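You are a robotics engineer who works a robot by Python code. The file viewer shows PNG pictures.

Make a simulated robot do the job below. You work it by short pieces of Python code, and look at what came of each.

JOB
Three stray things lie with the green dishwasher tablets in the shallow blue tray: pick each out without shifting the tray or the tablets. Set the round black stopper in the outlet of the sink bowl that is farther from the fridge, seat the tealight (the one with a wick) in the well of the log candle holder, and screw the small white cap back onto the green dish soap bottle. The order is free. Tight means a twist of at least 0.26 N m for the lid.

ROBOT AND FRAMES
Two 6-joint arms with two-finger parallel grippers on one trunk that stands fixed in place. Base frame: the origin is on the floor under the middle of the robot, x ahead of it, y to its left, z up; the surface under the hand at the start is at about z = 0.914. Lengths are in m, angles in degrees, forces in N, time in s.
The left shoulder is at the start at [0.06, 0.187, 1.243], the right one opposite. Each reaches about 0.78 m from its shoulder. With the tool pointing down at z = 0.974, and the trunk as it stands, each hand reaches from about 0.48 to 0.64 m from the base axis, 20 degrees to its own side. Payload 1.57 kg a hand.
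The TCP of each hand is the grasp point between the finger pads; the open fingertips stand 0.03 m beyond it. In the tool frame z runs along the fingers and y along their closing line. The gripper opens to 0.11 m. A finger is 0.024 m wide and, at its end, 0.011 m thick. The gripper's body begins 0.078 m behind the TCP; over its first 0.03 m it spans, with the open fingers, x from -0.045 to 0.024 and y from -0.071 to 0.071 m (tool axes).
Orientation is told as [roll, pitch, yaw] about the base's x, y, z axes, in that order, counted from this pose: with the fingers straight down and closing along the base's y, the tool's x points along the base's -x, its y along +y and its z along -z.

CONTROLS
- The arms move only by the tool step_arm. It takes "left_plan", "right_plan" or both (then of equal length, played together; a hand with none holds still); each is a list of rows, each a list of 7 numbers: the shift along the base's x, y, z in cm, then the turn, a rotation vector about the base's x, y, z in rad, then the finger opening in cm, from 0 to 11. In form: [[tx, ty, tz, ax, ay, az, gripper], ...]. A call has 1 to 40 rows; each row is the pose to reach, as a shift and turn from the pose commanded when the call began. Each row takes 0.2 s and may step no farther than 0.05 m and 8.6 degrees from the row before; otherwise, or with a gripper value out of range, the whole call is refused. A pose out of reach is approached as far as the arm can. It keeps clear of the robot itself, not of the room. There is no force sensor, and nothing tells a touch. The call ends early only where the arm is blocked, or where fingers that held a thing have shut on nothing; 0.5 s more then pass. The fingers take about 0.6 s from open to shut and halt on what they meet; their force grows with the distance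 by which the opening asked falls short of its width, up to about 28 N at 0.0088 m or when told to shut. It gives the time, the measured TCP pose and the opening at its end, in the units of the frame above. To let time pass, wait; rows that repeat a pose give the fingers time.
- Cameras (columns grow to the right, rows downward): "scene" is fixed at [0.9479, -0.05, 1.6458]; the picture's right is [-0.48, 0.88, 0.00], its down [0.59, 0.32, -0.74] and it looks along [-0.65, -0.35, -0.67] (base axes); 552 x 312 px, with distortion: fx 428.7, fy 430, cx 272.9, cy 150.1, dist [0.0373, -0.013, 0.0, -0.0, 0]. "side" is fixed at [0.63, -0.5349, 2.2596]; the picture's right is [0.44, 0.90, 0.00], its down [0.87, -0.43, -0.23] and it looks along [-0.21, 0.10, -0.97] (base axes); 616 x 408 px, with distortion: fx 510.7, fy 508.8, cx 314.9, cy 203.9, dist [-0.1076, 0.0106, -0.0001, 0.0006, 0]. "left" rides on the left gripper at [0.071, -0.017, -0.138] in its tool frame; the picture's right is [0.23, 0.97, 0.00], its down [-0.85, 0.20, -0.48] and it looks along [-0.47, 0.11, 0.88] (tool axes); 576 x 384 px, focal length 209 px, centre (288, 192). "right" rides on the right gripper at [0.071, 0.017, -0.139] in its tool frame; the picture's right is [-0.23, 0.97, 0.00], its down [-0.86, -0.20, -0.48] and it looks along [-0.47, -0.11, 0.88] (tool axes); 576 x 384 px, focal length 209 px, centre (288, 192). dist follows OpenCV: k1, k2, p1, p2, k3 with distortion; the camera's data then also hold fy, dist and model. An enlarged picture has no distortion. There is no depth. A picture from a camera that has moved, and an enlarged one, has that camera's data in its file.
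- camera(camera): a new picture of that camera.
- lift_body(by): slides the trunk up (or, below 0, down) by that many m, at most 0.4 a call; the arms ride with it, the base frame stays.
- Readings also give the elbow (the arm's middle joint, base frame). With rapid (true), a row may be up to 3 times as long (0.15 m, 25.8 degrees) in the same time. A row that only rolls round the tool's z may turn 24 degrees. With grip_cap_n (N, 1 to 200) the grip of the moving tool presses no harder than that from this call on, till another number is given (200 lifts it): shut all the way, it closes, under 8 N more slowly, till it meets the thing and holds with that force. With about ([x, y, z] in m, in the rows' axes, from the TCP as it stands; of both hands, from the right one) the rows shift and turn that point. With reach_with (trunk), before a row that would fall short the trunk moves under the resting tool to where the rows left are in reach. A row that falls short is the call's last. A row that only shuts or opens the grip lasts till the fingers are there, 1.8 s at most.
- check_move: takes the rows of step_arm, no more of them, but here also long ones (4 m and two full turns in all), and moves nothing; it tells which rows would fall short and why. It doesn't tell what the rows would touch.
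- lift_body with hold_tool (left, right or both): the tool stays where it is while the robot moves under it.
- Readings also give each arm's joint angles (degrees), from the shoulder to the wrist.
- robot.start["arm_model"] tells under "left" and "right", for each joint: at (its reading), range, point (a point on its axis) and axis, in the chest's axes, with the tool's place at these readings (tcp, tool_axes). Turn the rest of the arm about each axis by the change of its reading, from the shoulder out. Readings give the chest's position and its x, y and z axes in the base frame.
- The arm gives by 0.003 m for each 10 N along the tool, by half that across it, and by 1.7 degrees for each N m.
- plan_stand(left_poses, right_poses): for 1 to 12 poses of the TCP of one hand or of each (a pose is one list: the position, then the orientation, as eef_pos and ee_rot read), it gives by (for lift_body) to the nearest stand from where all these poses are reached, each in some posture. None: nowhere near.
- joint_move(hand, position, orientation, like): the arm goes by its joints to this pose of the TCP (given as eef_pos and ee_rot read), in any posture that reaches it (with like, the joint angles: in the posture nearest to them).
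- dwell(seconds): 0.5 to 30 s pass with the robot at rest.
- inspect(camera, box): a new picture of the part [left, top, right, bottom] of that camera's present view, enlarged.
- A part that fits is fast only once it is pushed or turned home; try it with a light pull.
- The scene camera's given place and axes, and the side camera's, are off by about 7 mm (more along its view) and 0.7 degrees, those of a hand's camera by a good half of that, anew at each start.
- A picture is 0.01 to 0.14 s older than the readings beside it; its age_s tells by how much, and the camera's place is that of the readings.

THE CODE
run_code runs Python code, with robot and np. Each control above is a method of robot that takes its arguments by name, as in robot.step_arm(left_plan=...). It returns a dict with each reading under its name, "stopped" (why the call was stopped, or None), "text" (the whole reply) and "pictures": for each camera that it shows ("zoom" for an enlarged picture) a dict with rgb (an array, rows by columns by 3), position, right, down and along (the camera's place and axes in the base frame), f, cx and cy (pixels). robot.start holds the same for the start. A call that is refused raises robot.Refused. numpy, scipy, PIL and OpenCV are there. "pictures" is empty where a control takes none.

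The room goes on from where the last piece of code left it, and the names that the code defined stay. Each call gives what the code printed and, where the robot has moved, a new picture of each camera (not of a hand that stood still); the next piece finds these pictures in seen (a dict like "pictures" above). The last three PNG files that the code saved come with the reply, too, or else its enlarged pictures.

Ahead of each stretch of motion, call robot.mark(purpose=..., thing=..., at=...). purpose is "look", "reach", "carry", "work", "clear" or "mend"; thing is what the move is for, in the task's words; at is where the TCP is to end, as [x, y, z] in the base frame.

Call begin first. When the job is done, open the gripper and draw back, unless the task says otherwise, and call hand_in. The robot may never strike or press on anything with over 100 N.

Request:
begin()

```text
The code runs in /workdir/runs/start0.
time: 0.0
left_eef_pos: [0.4026, -0.0611, 1.2817]
left_ee_rot: [0.1, 0.1, 0.1]
left_finger_gap: 0.1099
left_joint angles: [-35.7, 30.3, 0.0, 55.4, 0.0, 94.3, 35.7]
left_elbow: [0.2013, 0.0859, 1.4736]
right_eef_pos: [0.3846, -0.4135, 1.2891]
right_ee_rot: [0.1, 0.1, 0.2]
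right_finger_gap: 0.11
right_joint angles: [34.8, 23.1, 0.0, 65.3, -0.1, 91.6, -34.9]
right_elbow: [0.1771, -0.2692, 1.4922]
trunk travel left (down, up): [-0.771, 0.219]
chest position: [0.0013, -0.0017, 1.2431]
chest axes: [[1.0, 0.0, -0.0011], [0.0, 1.0, 0.0013], [0.0011, -0.0013, 1.0]]
at 0 s; pictures: scene, right, left, side
```

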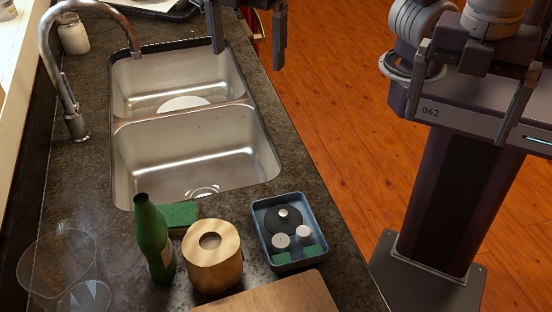

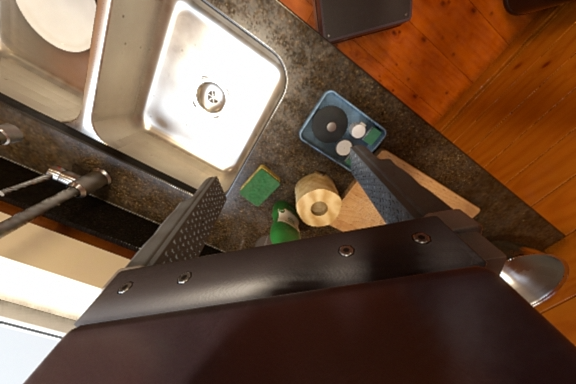

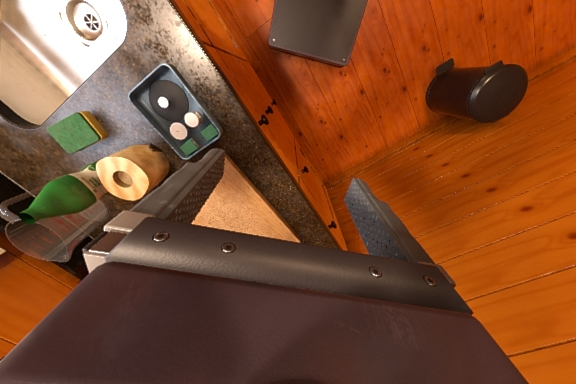

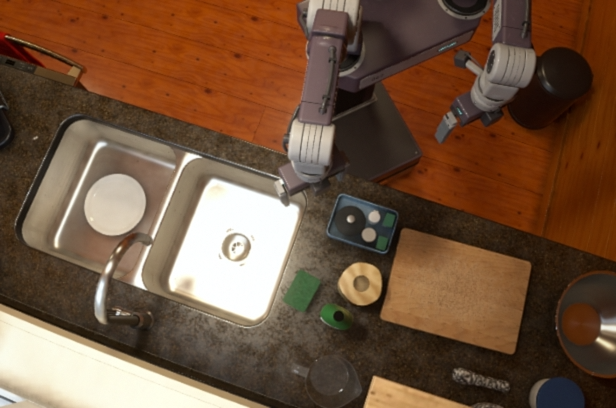

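```python
import json
print(robot.start.keys())
print(robot.start['arm_model'])
for k,p in robot.start['pictures'].items():
    print(k,{a:b for a,b in p.items() if a!='rgb'})
r=robot.inspect(camera='side',box=[310,180,420,270])
print(r['text'])
print({a:b for a,b in r['pictures']['zoom'].items() if a!='rgb'})
z1=r['pictures']['zoom']
z2=robot.inspect(camera='scene',box=[235,180,345,280])['pictures']['zoom']
z3=robot.inspect(camera='scene',box=[110,180,260,305])['pictures']['zoom']
```

```text
dict_keys(['stopped', 'text', 'time', 'left_eef_pos', 'left_ee_rot', 'left_finger_gap', 'left_joint angles', 'left_elbow', 'right_eef_pos', 'right_ee_rot', 'right_finger_gap', 'right_joint angles', 'right_elbow', 'trunk travel left (down, up)', 'chest position', 'chest axes', 'pictures', 'arm_model'])
{'left': {'at': [-35.74, 30.27, 0.0, 55.42, 0.01, 94.29, 35.73], 'range': [[-129.0, 129.0], [-18.0, 155.0], [0.0, 0.0], [2.0, 147.0], [-164.0, 164.0], [-55.0, 115.0], [-172.0, 172.0]], 'point': [[0.0587, 0.1889, -0.0998], [0.0586, 0.189, 0.0002], [0.0936, 0.1638, 0.0742], [0.1987, 0.0883, 0.2303], [0.2617, 0.043, 0.2698], [0.4, -0.0565, 0.2829], [0.4001, -0.0566, 0.2129]], 'axis': [[-0.0011, 0.0013, 1.0], [0.5841, 0.8117, -0.0004], [0.0, 0.0, 0.0], [0.5841, 0.8117, -0.0004], [-0.8093, 0.5824, -0.0767], [0.5841, 0.8117, -0.0006], [-0.0012, 0.0015, 1.0]], 'slides': [False, False, False, False, False, False, False], 'tcp': [0.4003, -0.0569, 0.0399], 'tool_axes': [[-1.0, 0.0002, -0.0012], [0.0002, 1.0, -0.0015], [0.0012, -0.0015, -1.0]]}, 'right': {'at': [34.78, 23.12, 0.0, 65.31, -0.06, 91.63, -34.88], 'range': [[-129.0, 129.0], [-18.0, 155.0], [0.0, 0.0], [2.0, 147.0], [-164.0, 164.0], [-55.0, 115.0], [-172.0, 172.0]], 'point': [[0.0587, -0.1859, -0.0994], [0.0586, -0.1858, 0.0006], [0.0862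, -0.2049, 0.0795], [0.1757, -0.2669, 0.2505], [0.241, -0.3122, 0.2862], [0.3813, -0.4096, 0.2912], [0.3813, -0.4098, 0.2212]], 'axis': [[0.0011, -0.0013, -1.0], [0.5704, 0.8214, -0.0004], [0.0, 0.0, 0.0], [0.5704, 0.8214, -0.0004], [0.8211, -0.5701, 0.029], [0.5704, 0.8214, -0.0014], [-0.0003, -0.0015, -1.0]], 'slides': [False, False, False, False, False, False, False], 'tcp': [0.3812, -0.41, 0.0482], 'tool_axes': [[-1.0, -0.0019, 0.0003], [-0.0019, 1.0, -0.0015], [-0.0003, -0.0015, -1.0]]}}
scene {'position': array([ 0.9479, -0.05  ,  1.6458]), 'right': array([-0.4789,  0.8779,  0.    ]), 'down': array([ 0.5905,  0.3221, -0.74  ]), 'along': array([-0.6496, -0.3544, -0.6726]), 'f': 428.7, 'cx': 272.9, 'cy': 150.1, 'fy': 430.0, 'dist': array([ 0.0373, -0.013 ,  0.    , -0.    ,  0.    ]), 'model': 'radial', 'age_s': 0.031}
right {'position': array([ 0.3134, -0.3963,  1.4278]), 'right': array([2.247e-01, 9.745e-01, 1.000e-04]), 'down': array([ 0.8569, -0.1976,  0.4761]), 'along': array([ 0.464 , -0.1069, -0.8794]), 'f': 209.4, 'cx': 288.0, 'cy': 192.0, 'age_s': 0.03}
left {'position': array([ 0.3326, -0.077 ,  1.4196]), 'right': array([-0.2265,  0.974 ,  0.001 ]), 'down': array([0.8556, 0.1985, 0.478 ]), 'along': array([ 0.4653,  0.109 , -0.8783]), 'f': 209.4, 'cx': 288.0, 'cy': 192.0, 'age_s': 0.036}
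side {'position': array([ 0.63  , -0.5349,  2.2596]), 'right': array([0.4387, 0.8986, 0.    ]), 'down': array([ 0.8749, -0.4271, -0.2284]), 'along': array([-0.2052,  0.1002, -0.9736]), 'f': 510.7, 'cx': 314.9, 'cy': 203.9, 'fy': 508.8, 'dist': array([-1.076e-01,  1.060e-02, -1.000e-04,  6.000e-04,  0.000e+00]), 'model': 'radial', 'age_s': 0.027}
4.52 times; it has an f, cx and cy of its own
{'position': array([ 0.63  , -0.5349,  2.2596]), 'right': array([0.4387, 0.8986, 0.    ]), 'down': array([ 0.8749, -0.4271, -0.2284]), 'along': array([-0.2052,  0.1002, -0.9736]), 'f': 2308.6, 'cx': 79.9, 'cy': 108.7, 'age_s': 0.027}
at 0 s; pictures: 002_zoom.png, 003_zoom.png, 004_zoom.png
```

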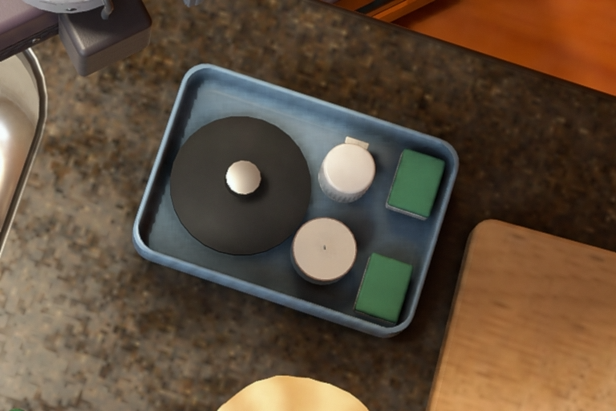

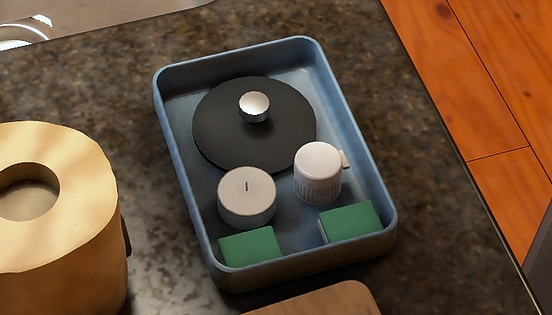

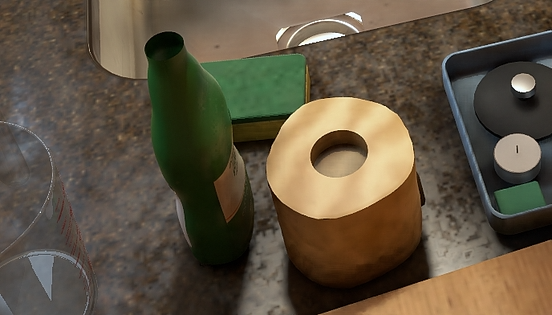

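```python
from PIL import Image
import cv2
S=robot.start['pictures']
for k in ['right','left','scene']:
    Image.fromarray(S[k]['rgb']).resize((S[k]['rgb'].shape[1]*2,S[k]['rgb'].shape[0]*2),Image.LANCZOS).save(f'{k}0.png')
```

```text
at 0 s; pictures: right0.png, left0.png, scene0.png
```

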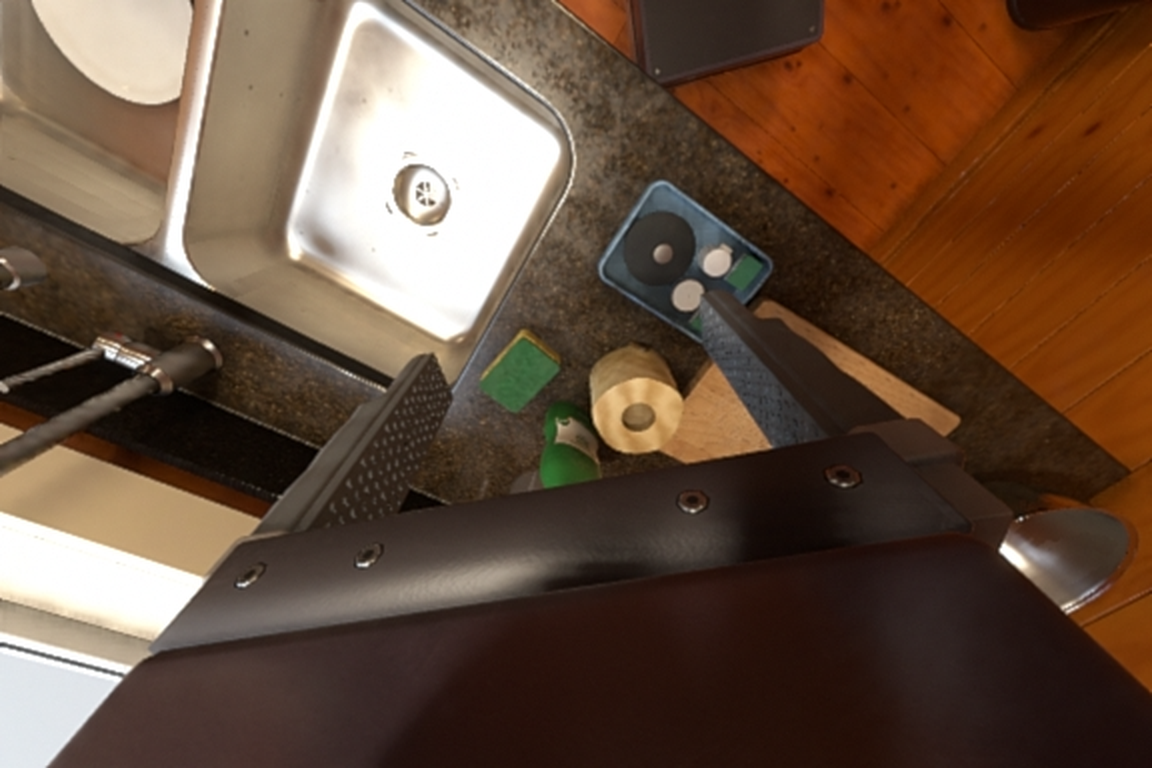

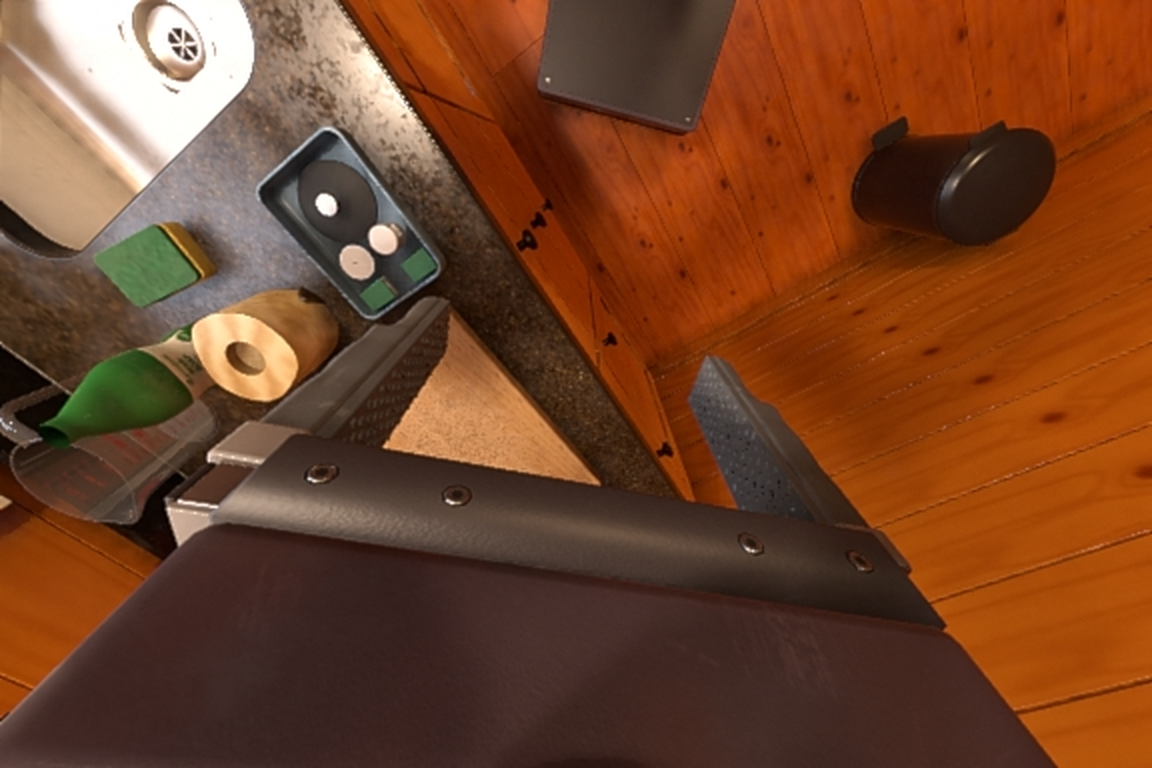

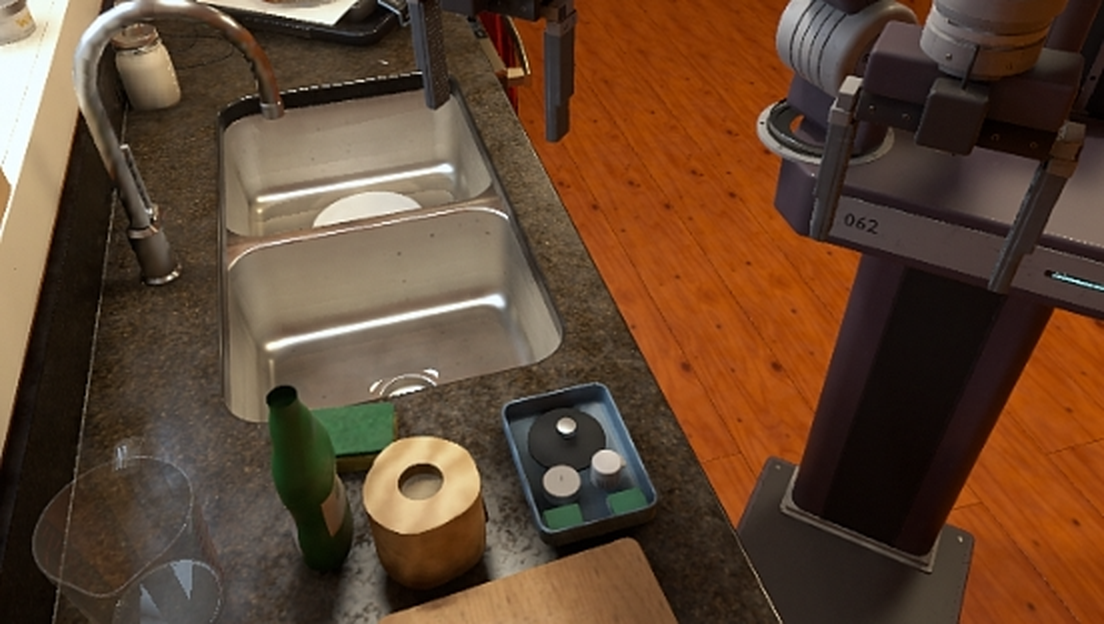

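```python
def ray(p,u,v):
    if 'dist' in p and p.get('dist') is not None:
        K=np.array([[p['f'],0,p['cx']],[0,p.get('fy',p['f']),p['cy']],[0,0,1.]])
        x,y=cv2.undistortPoints(np.array([[[u,v]]],float),K,np.array(p['dist'],float))[0,0]
    else:
        x=(u-p['cx'])/p['f'];y=(v-p['cy'])/p.get('fy',p['f'])
    d=np.array(p['along'])+x*np.array(p['right'])+y*np.array(p['down'])
    return np.array(p['position'],float),d/np.linalg.norm(d)
def onz(p,u,v,z):
    o,d=ray(p,u,v);return o+d*(z-o[2])/d[2]
def tri(*obs):
    A=np.zeros((3,3));b=np.zeros(3);R=[]
    for p,u,v in obs:
        o,d=ray(p,u,v);M=np.eye(3)-np.outer(d,d);A+=M;b+=M@o;R.append((o,M))
    x=np.linalg.solve(A,b)
    return x,[round(float(np.linalg.norm(M@(x-o))),4) for o,M in R]
def proj(p,X):
    X=np.atleast_2d(X)-np.array(p['position'])
    c=np.stack([X@p['right'],X@p['down'],X@p['along']],1)
    if p.get('dist') is not None:
        K=np.array([[p['f'],0,p['cx']],[0,p.get('fy',p['f']),p['cy']],[0,0,1.]])
        return cv2.projectPoints(c,np.zeros(3),np.zeros(3),K,np.array(p['dist'],float))[0][:,0]
    return np.stack([p['cx']+p['f']*c[:,0]/c[:,2],p['cy']+p['f']*c[:,1]/c[:,2]],1)
def zoom(cam,box):
    return robot.inspect(camera=cam,box=[int(b) for b in box])['pictures']['zoom']
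np.set_printoptions(precision=4,suppress=True)
z4=zoom('right',[290,85,395,175])
z5=zoom('left',[120,60,230,165])
z6=zoom('side',[0,0,150,130])
```

```text
at 0 s; pictures: 005_zoom.png, 006_zoom.png, 007_zoom.png
```

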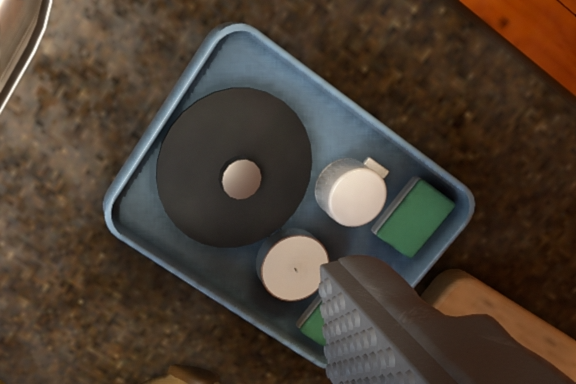

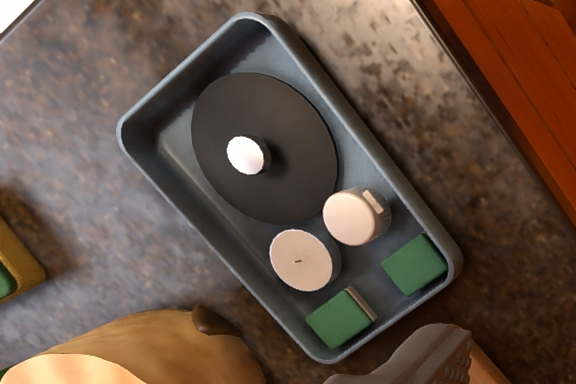

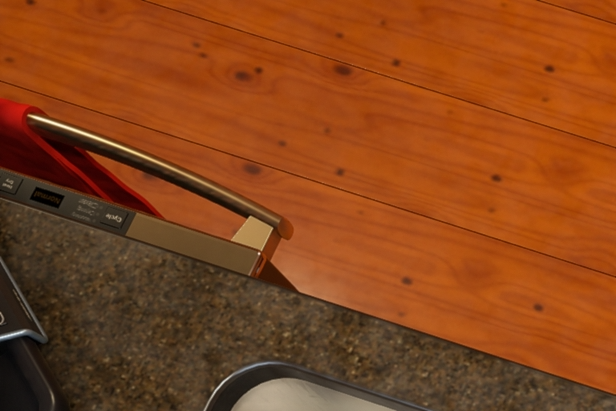

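```python
z7=zoom('right',[235,160,355,250])
z8=zoom('left',[5,110,185,250])
z9=zoom('side',[280,255,400,340])
```

```text
at 0 s; pictures: 008_zoom.png, 009_zoom.png, 010_zoom.png
```

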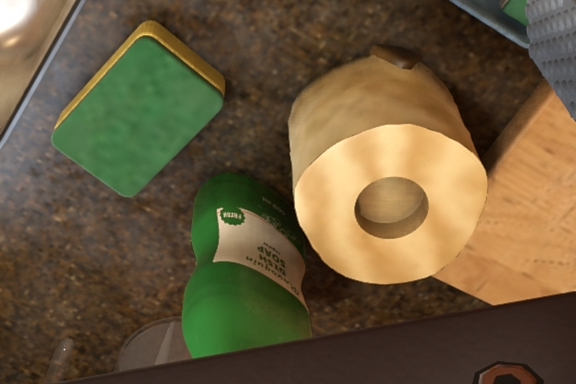

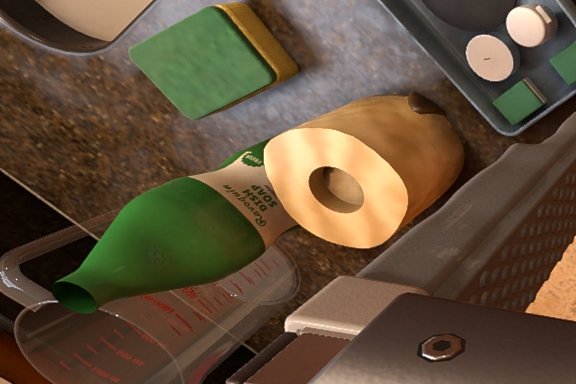

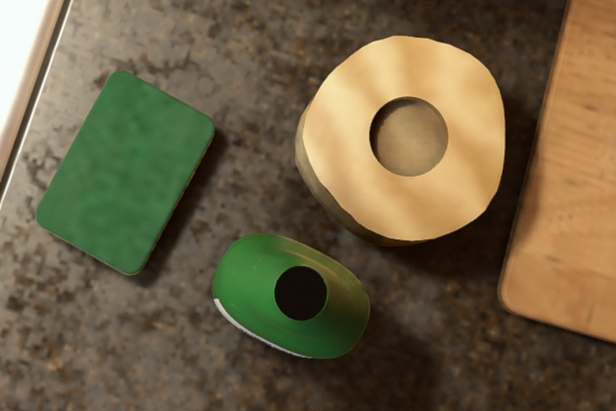

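```python
z10=zoom('right',[165,65,261,129])
z11=zoom('left',[42,0,138,64])
z12=zoom('side',[185,213,287,281])
```

```text
at 0 s; pictures: 011_zoom.png, 012_zoom.png, 013_zoom.png
```

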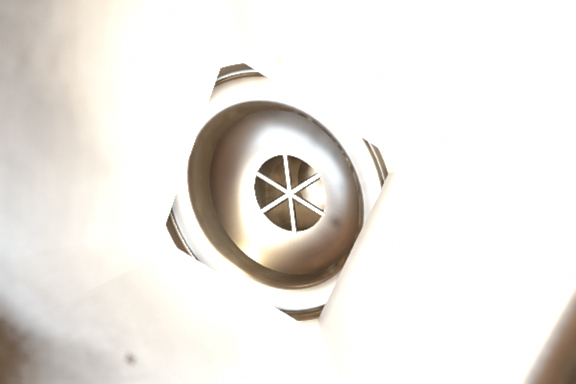

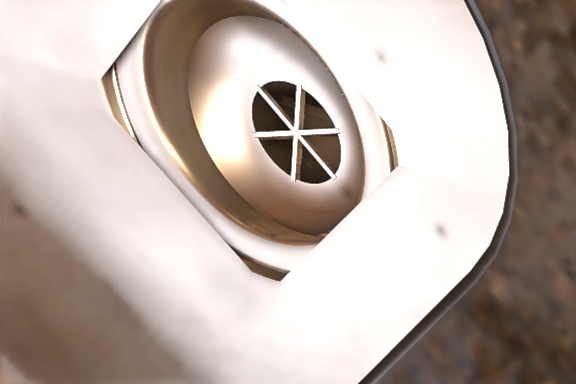

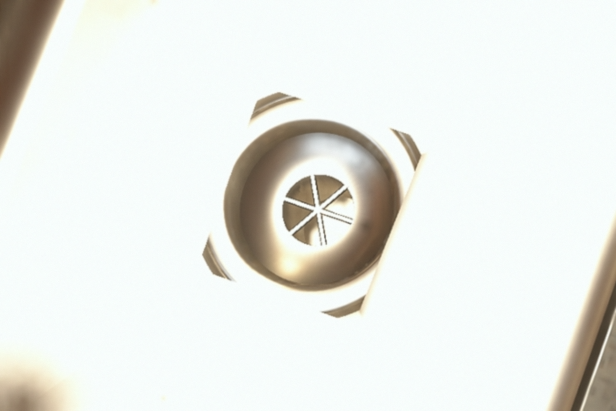

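```python
pts={
'knob':[('side',z1,243,177),('scene',z2,254,103.5),('right',z4,241.5,179.5),('left',z5,245.5,155)],
'cap':[('side',z1,348.5,169),('scene',z2,317,160),('right',z4,357.5,196.5),('left',z5,348.5,218.5)],
'tea':[('side',z1,324,248.5),('scene',z2,246.5,190),('right',z4,295,268),('left',z5,300.5,260)],
'well':[('side',z9,408.5,136.5),('scene',z3,339,153.5),('right',z7,391.5,207.5),('left',z8,336,189.5)],
'neck':[('side',z9,301,293),('scene',z3,164.5,45.5),('left',z8,74.5,296.5)],
'grate':[('side',z12,318,209.5),('right',z10,290,193),('left',z11,297,133)],
}
for k,o in pts.items():
    print(k,tri(*[a[1:] for a in o]))
    oo=[a[1:] for a in o if a[0] in('left','right')]
    if len(oo)==2: print('   hands',tri(*oo))
```

```text
knob (array([ 0.4306, -0.3214,  0.9378]), [0.0097, 0.012, 0.0003, 0.0062])
   hands (array([ 0.4327, -0.3218,  0.9413]), [0.0031, 0.0031])
cap (array([ 0.4533, -0.2631,  0.939 ]), [0.0106, 0.0112, 0.0013, 0.0056])
   hands (array([ 0.4548, -0.2629,  0.9432]), [0.003, 0.003])
tea (array([ 0.4883, -0.2963,  0.9281]), [0.0101, 0.0119, 0.0003, 0.0059])
   hands (array([ 0.4906, -0.2967,  0.9306]), [0.0028, 0.0028])
well (array([ 0.5972, -0.3831,  1.0032]), [0.0086, 0.0112, 0.0021, 0.0055])
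   hands (array([ 0.6015, -0.3848,  1.0029]), [0.0021, 0.0021])
neck (array([ 0.6416, -0.4738,  1.1145]), [0.008, 0.0089, 0.0061])
grate (array([ 0.3162, -0.6525,  0.6641]), [0.0017, 0.0059, 0.0068])
   hands (array([ 0.3168, -0.6494,  0.6687]), [0.0063, 0.0063])
at 0 s; pictures: none, as the robot has not moved
```

```python
f1=zoom('scene',[195,0,315,80])
f2=zoom('scene',[385,25,552,160])
f3=zoom('side',[420,40,540,150])
```

```text
at 0 s; pictures: 014_zoom.png, 015_zoom.png, 016_zoom.png
```

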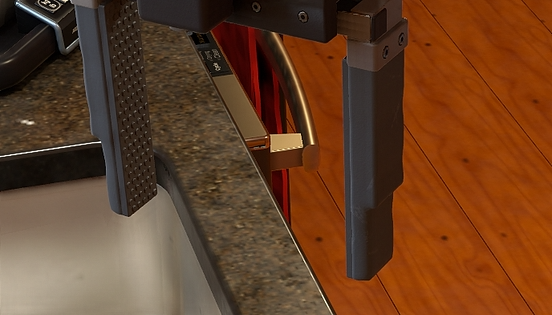

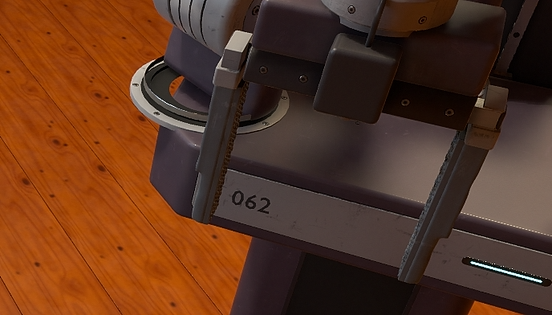

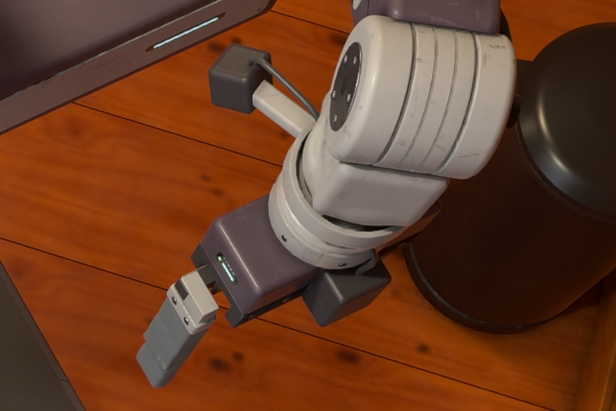

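```python
f4=zoom('right',[160,168,256,232])
f5=zoom('right',[325,135,421,199])
f6=zoom('side',[255,130,375,210])
```

```text
at 0 s; pictures: 017_zoom.png, 018_zoom.png, 019_zoom.png
```

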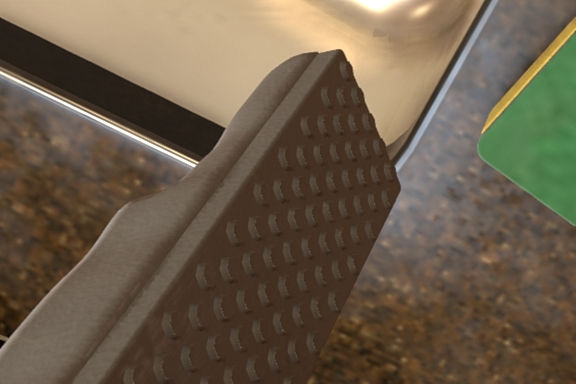

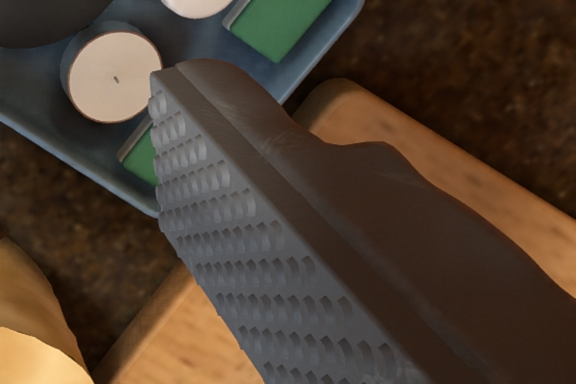

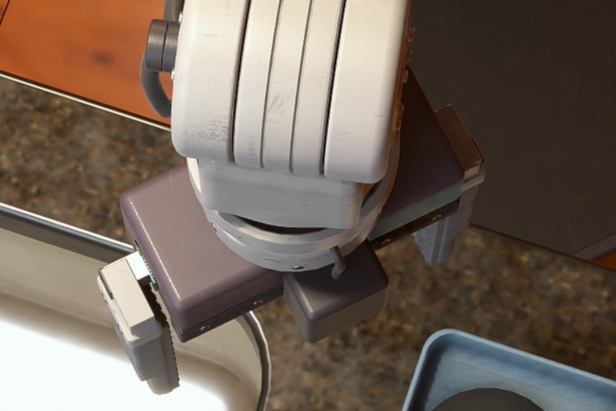

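```python
f7=zoom('left',[150,140,246,204])
f8=zoom('left',[320,168,416,232])
```

```text
at 0 s; pictures: 020_zoom.png, 021_zoom.png
```

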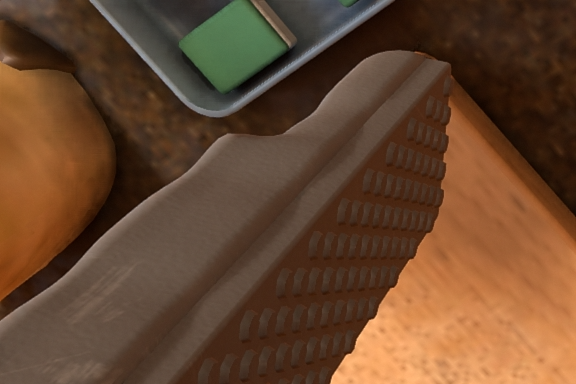

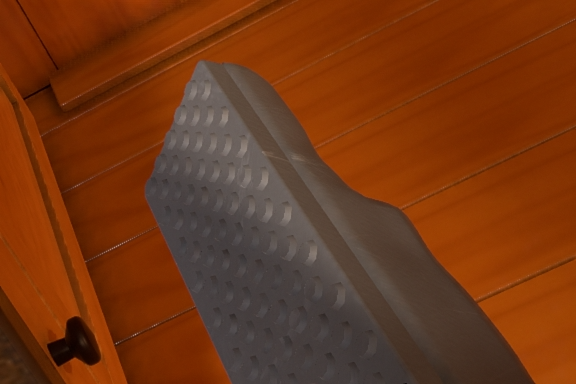

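```python
from scipy.spatial.transform import Rotation as Rot
from scipy.optimize import least_squares
R0=np.diag([-1.,1,-1])
def Rtool(rpy): return Rot.from_euler('xyz',rpy,degrees=True).as_matrix()@R0
def rpy_of(R): return Rot.from_matrix(R@R0.T).as_euler('xyz',degrees=True)
st=robot.start
def pose(s,h): return np.array(s[h+'_eef_pos']),Rtool(s[h+'_ee_rot'])
for h,zs in (('right',(f4,f5,f1,f6)),('left',(f7,f8,f2,f3))):
    p,R=pose(st,h)
    c=S[h]; print(h,'cam in tool',R.T@(c['position']-p),R.T@c['right'],R.T@c['down'],R.T@c['along'])
    for z in zs:
        print([ (sx,sy,proj(z,p+R@np.array([sx*.012,sy*.055,.03]))[0].round(1).tolist()) for sy in(-1,1) for sx in (1,-1)])
```

```text
right cam in tool [ 0.0714  0.0177 -0.1385] [-0.2281  0.9737  0.0012] [-0.8554 -0.1998 -0.4779] [-0.4652 -0.1101  0.8784]
[(1, -1, [377.8, 39.7]), (-1, -1, [435.5, 178.1]), (1, 1, [1134.7, -128.5]), (-1, 1, [1150.0, 29.3])]
[(1, -1, [-612.2, 237.7]), (-1, -1, [-554.5, 376.1]), (1, 1, [144.7, 69.5]), (-1, 1, [160.0, 227.3])]
[(1, -1, [146.8, 181.7]), (-1, -1, [117.5, 204.9]), (1, 1, [357.7, 240.5]), (-1, 1, [331.2, 266.2])]
[(1, -1, [173.9, 316.6]), (-1, -1, [200.1, 369.3]), (1, 1, [421.0, 199.4]), (-1, 1, [448.0, 251.0])]
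left cam in tool [ 0.0703 -0.0155 -0.1378] [0.2248 0.9744 0.0011] [-0.8551  0.1978 -0.4791] [-0.467   0.1067  0.8777]
[(1, -1, [449.0, 28.8]), (-1, -1, [435.0, 188.3]), (1, 1, [1213.3, 197.2]), (-1, 1, [1155.9, 337.4])]
[(1, -1, [-571.0, -139.2]), (-1, -1, [-585.0, 20.3]), (1, 1, [193.3, 29.2]), (-1, 1, [135.9, 169.4])]
[(1, -1, [206.2, 200.5]), (-1, -1, [195.9, 220.8]), (1, 1, [386.0, 252.6]), (-1, 1, [379.8, 275.7])]
[(1, -1, [166.2, 336.3]), (-1, -1, [186.2, 370.8]), (1, 1, [326.9, 260.0]), (-1, 1, [347.5, 293.8])]
at 0 s; pictures: none, as the robot has not moved
```

```python
import time,pickle
SZ={'scene':(552,312),'side':(616,408),'left':(576,384),'right':(576,384)}
def mosaic(cam,box=None,k=3):
    W,H=SZ[cam]
    base=robot.camera(camera=cam)['pictures'][cam]
    if box is None: box=[0,0,W,H]
    l,t,r,b=box
    tw,th=W//k,H//k
    ov=4 if cam in('scene','side') else 0
    nx=max(1,int(np.ceil((r-l-ov)/(tw-ov))));ny=max(1,int(np.ceil((b-t-ov)/(th-ov))))
    F=base['f']*k;CX=(base['cx']-l)*k;CY=(base['cy']-t)*k
    out=np.zeros(((b-t)*k,(r-l)*k,3),np.uint8)
    for y0 in np.linspace(t,max(t,b-th),ny):
        for x0 in np.linspace(l,max(l,r-tw),nx):
            x0=int(min(round(x0),W-tw));y0=int(min(round(y0),H-th))
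            z=zoom(cam,[x0,y0,x0+tw,y0+th])
            s=F/z['f']
            M=np.array([[s,0,CX-s*z['cx']],[0,s,CY-s*z['cy']]])
            w=cv2.warpAffine(z['rgb'],M,out.shape[1::-1],flags=cv2.INTER_LINEAR,borderMode=cv2.BORDER_REPLICATE)
            m=cv2.warpAffine(np.ones(z['rgb'].shape[:2],np.uint8),M,out.shape[1::-1],flags=cv2.INTER_NEAREST)
            out[m>0]=w[m>0]
    return dict(rgb=out,position=z['position'],right=z['right'],down=z['down'],along=z['along'],f=F,cx=CX,cy=CY,cam=cam)
def save(p,name): Image.fromarray(p['rgb'] if isinstance(p,dict) else p).save(name)
t0=time.time()
M0={c:mosaic(c) for c in SZ}
print(time.time()-t0)
for z in (f4,f5,z10): print(z['f'],z['cx'],z['cy'])
for c in ('side','right','left'): save(M0[c],f'm0_{c}.png')
```

```text
27.16435170173645
1256.5 768.0 144.0
1256.5 -222.0 342.0
1256.5 738.0 762.0
at 0 s; pictures: m0_side.png, m0_right.png, m0_left.png
```

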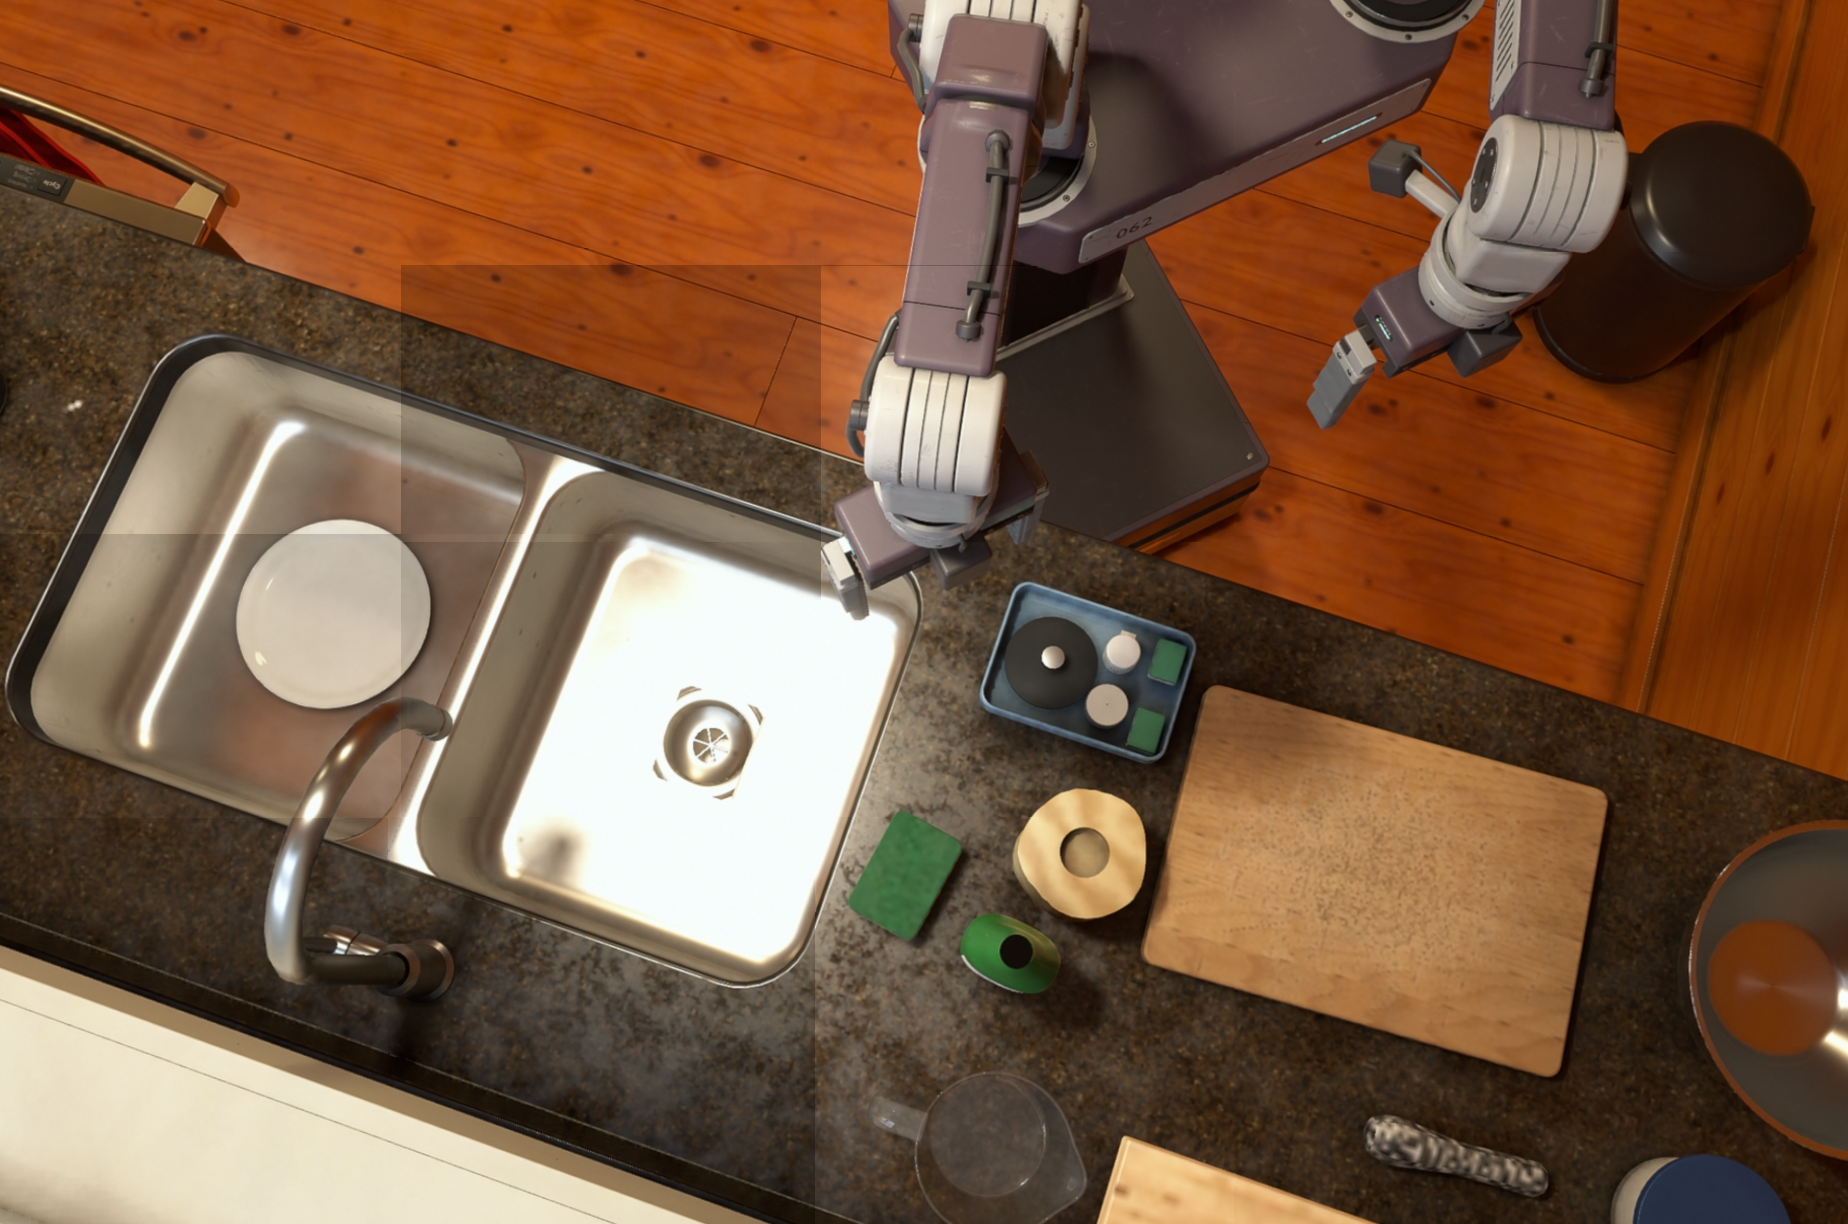

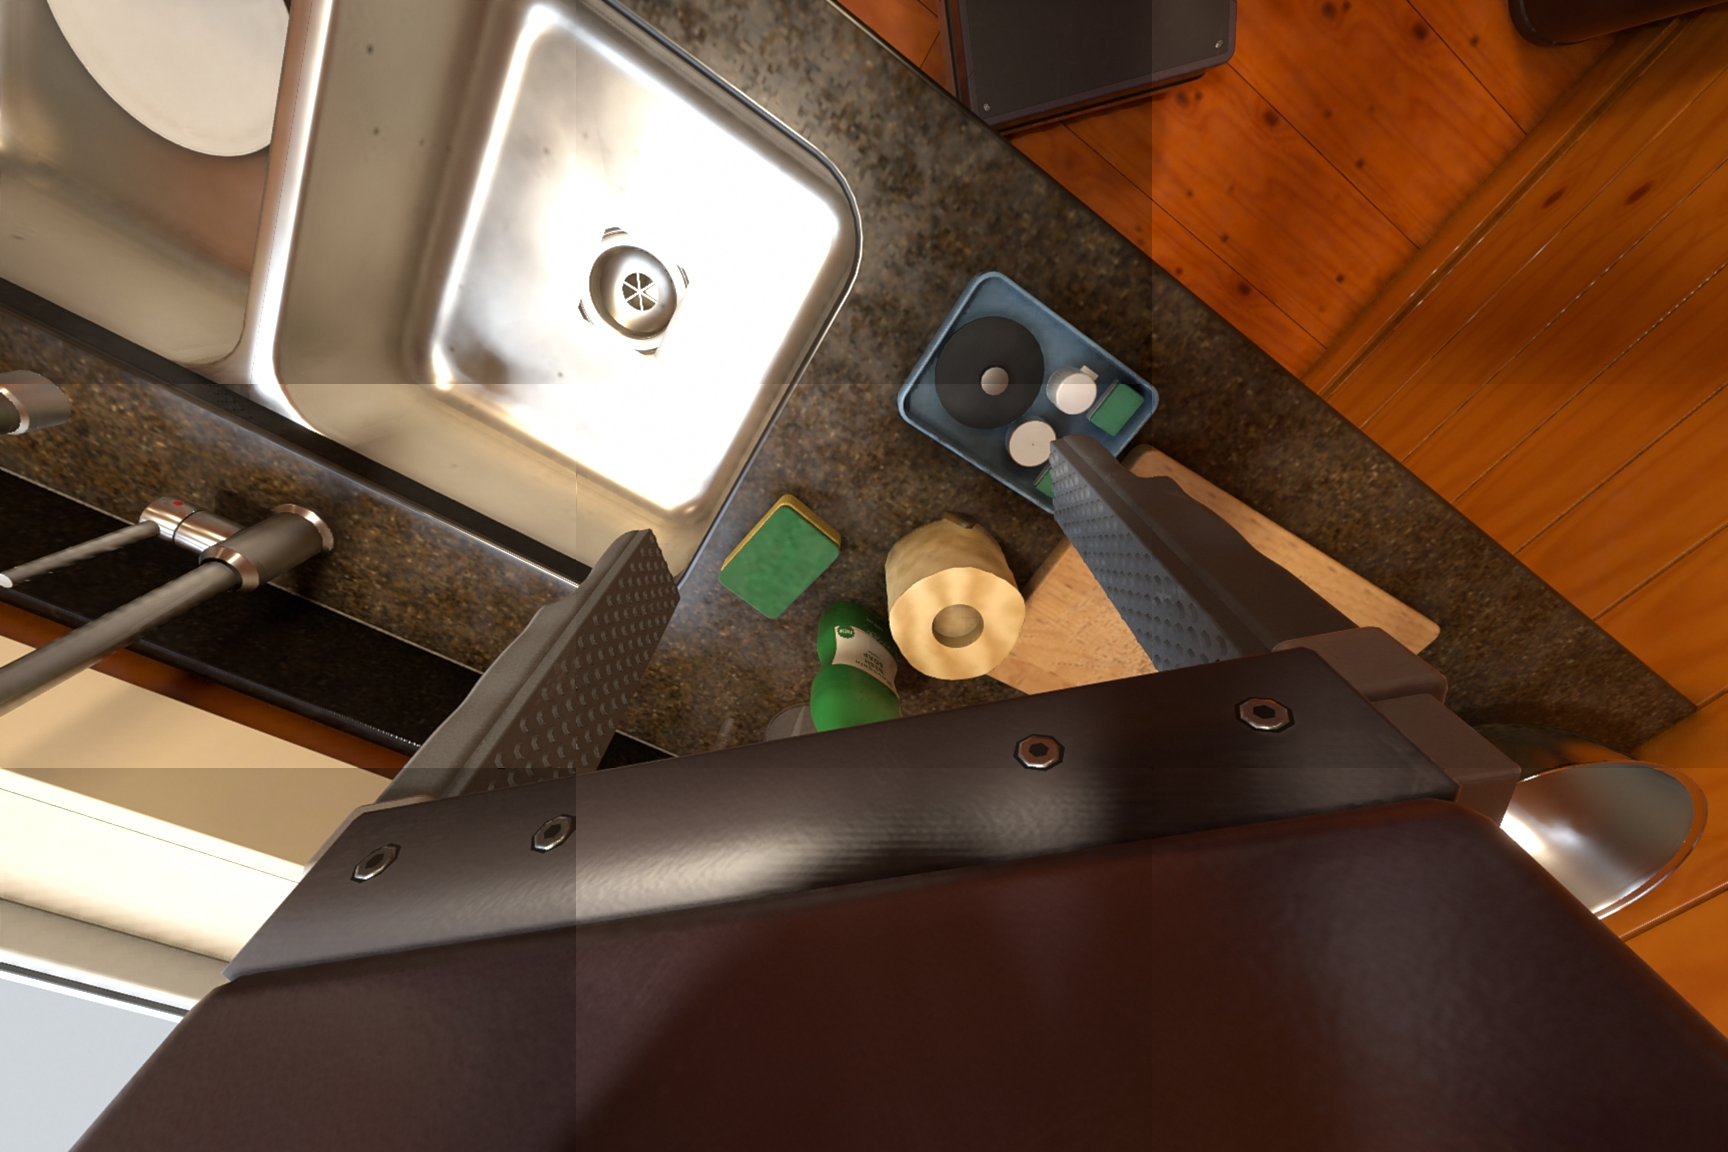

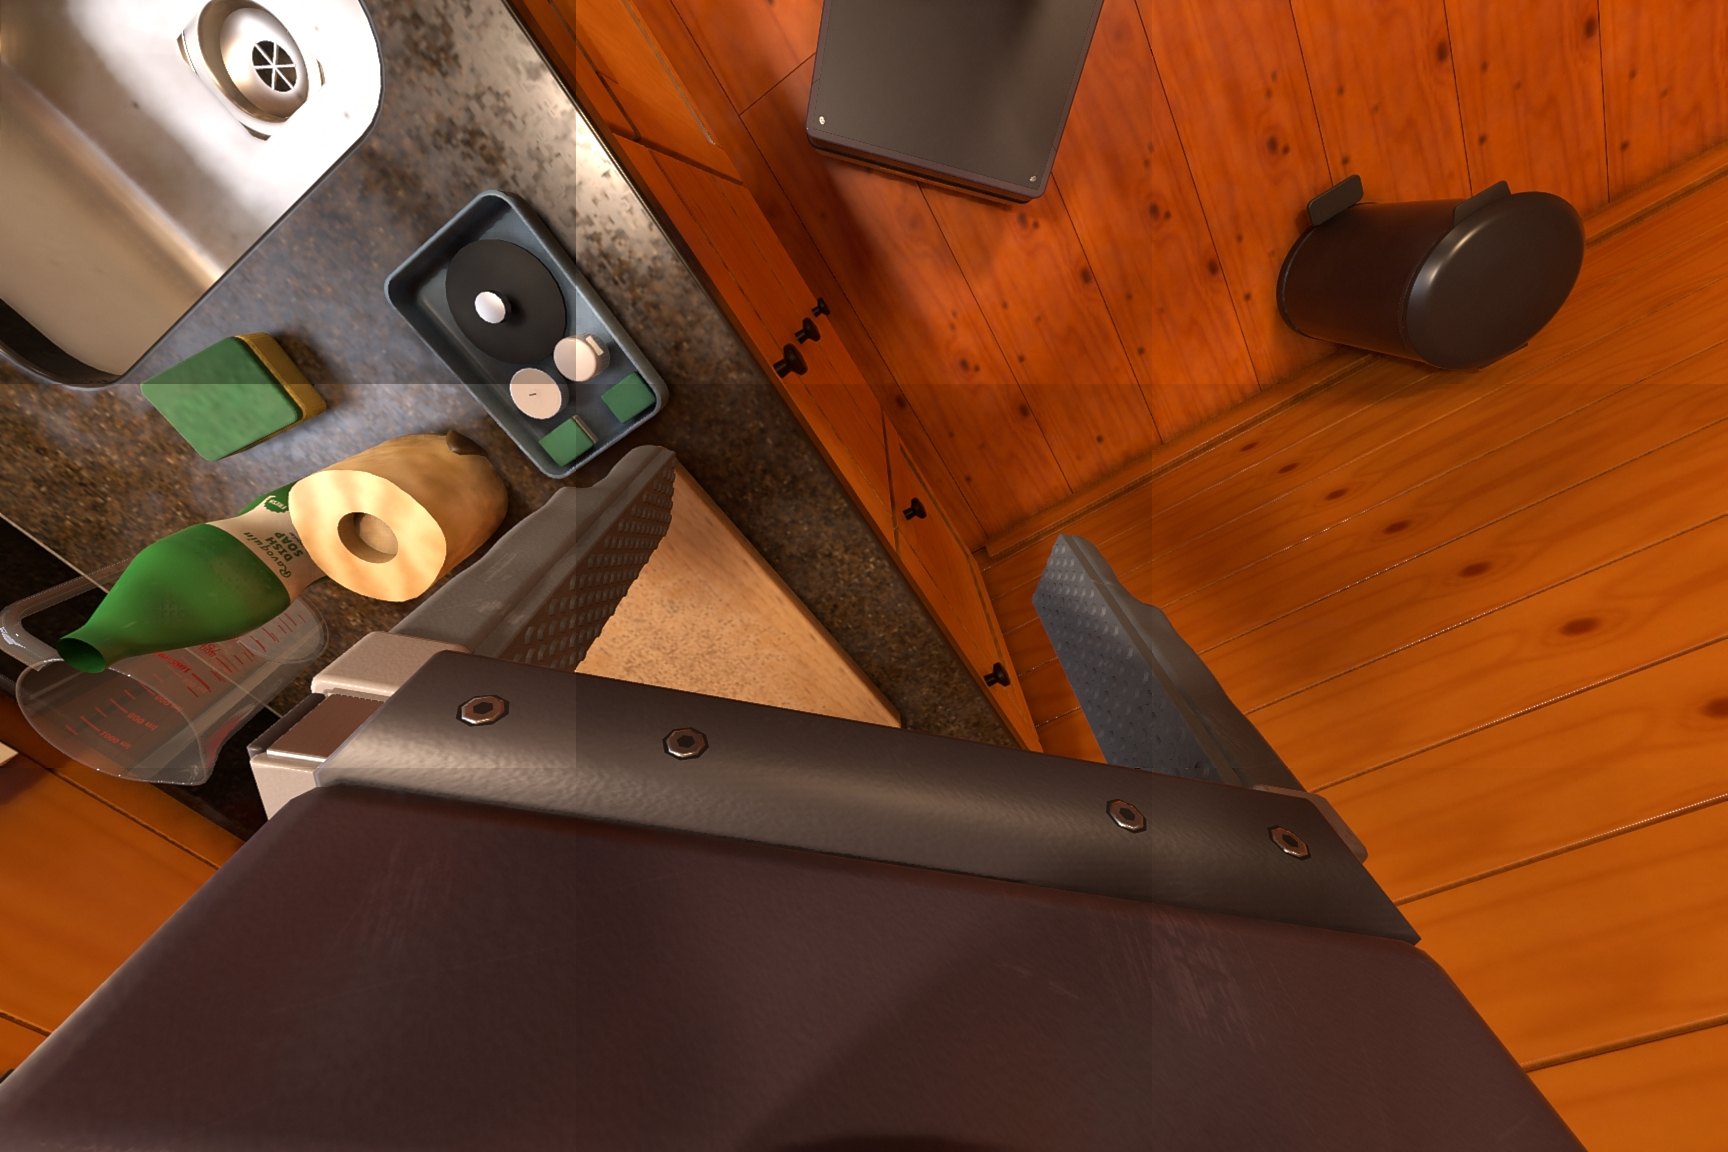

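```python
def Rc(p):
    R=np.stack([p['right'],p['down'],p['along']],1);U,_,V=np.linalg.svd(R);return U@V
CAL={c:np.zeros(6) for c in SZ}
def corr(p,cam=None,cal=None):
    cam=cam or p['cam'];d=(cal or CAL)[cam];R=Rc(p);R2=R@Rot.from_rotvec(d[3:6]).as_matrix()
    q=dict(p);q['position']=np.array(p['position'])+R@d[:3];q['right'],q['down'],q['along']=R2.T;return q
def ortho(p,z,xr,yr,res):
    xs=np.arange(xr[0],xr[1],res);ys=np.arange(yr[0],yr[1],res)
    Y,X=np.meshgrid(ys,xs);P=np.stack([X.ravel(),Y.ravel(),np.full(X.size,z)],1)
    uv=proj(p,P).reshape(X.shape+(2,)).astype(np.float32)
    dep=((P-p['position'])@p['along']).reshape(X.shape)
    uv[dep<0.02]=-100
    return cv2.remap(p['rgb'],uv[...,0]-.5,uv[...,1]-.5,cv2.INTER_LINEAR)
def hp(im):
    g=np.log(cv2.cvtColor(im,cv2.COLOR_RGB2GRAY).astype(np.float32)+10)
    return cv2.GaussianBlur(g,(0,0),1.0)-cv2.GaussianBlur(g,(0,0),5)
def match(pa,pb,z,xr,yr,res,w=20,s=28,th=0.6,step=25):
    A=corr(pa);B=corr(pb);ia=ortho(A,z,xr,yr,res);ib=ortho(B,z,xr,yr,res);a=hp(ia);b=hp(ib);out=[]
    for i in range(w+s,a.shape[0]-w-s,step):
        for j in range(w+s,a.shape[1]-w-s,step):
            if ia[i-w-6:i+w+7,j-w-6:j+w+7].sum(2).min()==0 or ib[i-w-6:i+w+7,j-w-6:j+w+7].sum(2).min()==0: continue
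            T=a[i-w:i+w+1,j-w:j+w+1]
            if T.std()<0.01 or np.abs(T).max()>0.6: continue
            gy,gx=np.gradient(T);ev=np.linalg.eigvalsh([[(gx*gx).sum(),(gx*gy).sum()],[(gx*gy).sum(),(gy*gy).sum()]])
            if ev[0]<0.3*ev[1]: continue
            C=cv2.matchTemplate(b[i-w-s:i+w+s+1,j-w-s:j+w+s+1],T,cv2.TM_CCOEFF_NORMED)
            ii,jj=np.unravel_index(C.argmax(),C.shape)
            if C.max()<th or ii in(0,2*s) or jj in (0,2*s): continue
            di=ii-s+.5*(C[ii-1,jj]-C[ii+1,jj])/(C[ii-1,jj]-2*C[ii,jj]+C[ii+1,jj]);dj=jj-s+.5*(C[ii,jj-1]-C[ii,jj+1])/(C[ii,jj-1]-2*C[ii,jj]+C[ii,jj+1])
            Pa=np.array([xr[0]+i*res,yr[0]+j*res,z]);Pb=Pa+[di*res,dj*res,0]
            out.append(np.r_[proj(A,Pa)[0],proj(B,Pb)[0]])
    out=np.array(out)
    if len(out)<8: return out[:0]
    Hm,m=cv2.findHomography(out[:,:2],out[:,2:],cv2.RANSAC,1.2)
    return out[m[:,0]>0]
import itertools
MATCH=[]
for a,b in itertools.combinations(SZ,2):
    for nm,z,xr,yr,res in(('c',.914,(-.2,1.2),(-1.3,.5),.001),('f',0,(-1.2,1),(-1.2,1.2),.002)):
        m=match(M0[a],M0[b],z,xr,yr,res,s=32)
        print(a,b,nm,len(m))
        if len(m)>=12: MATCH.append((M0[a],M0[b],nm,m))
```

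```text
scene side c 58
scene side f 8
scene left c 25
scene left f 0
scene right c 43
scene right f 0
side left c 40
side left f 21
side right c 108
side right f 15
left right c 61
left right f 17
at 0 s; pictures: none, as the robot has not moved
```

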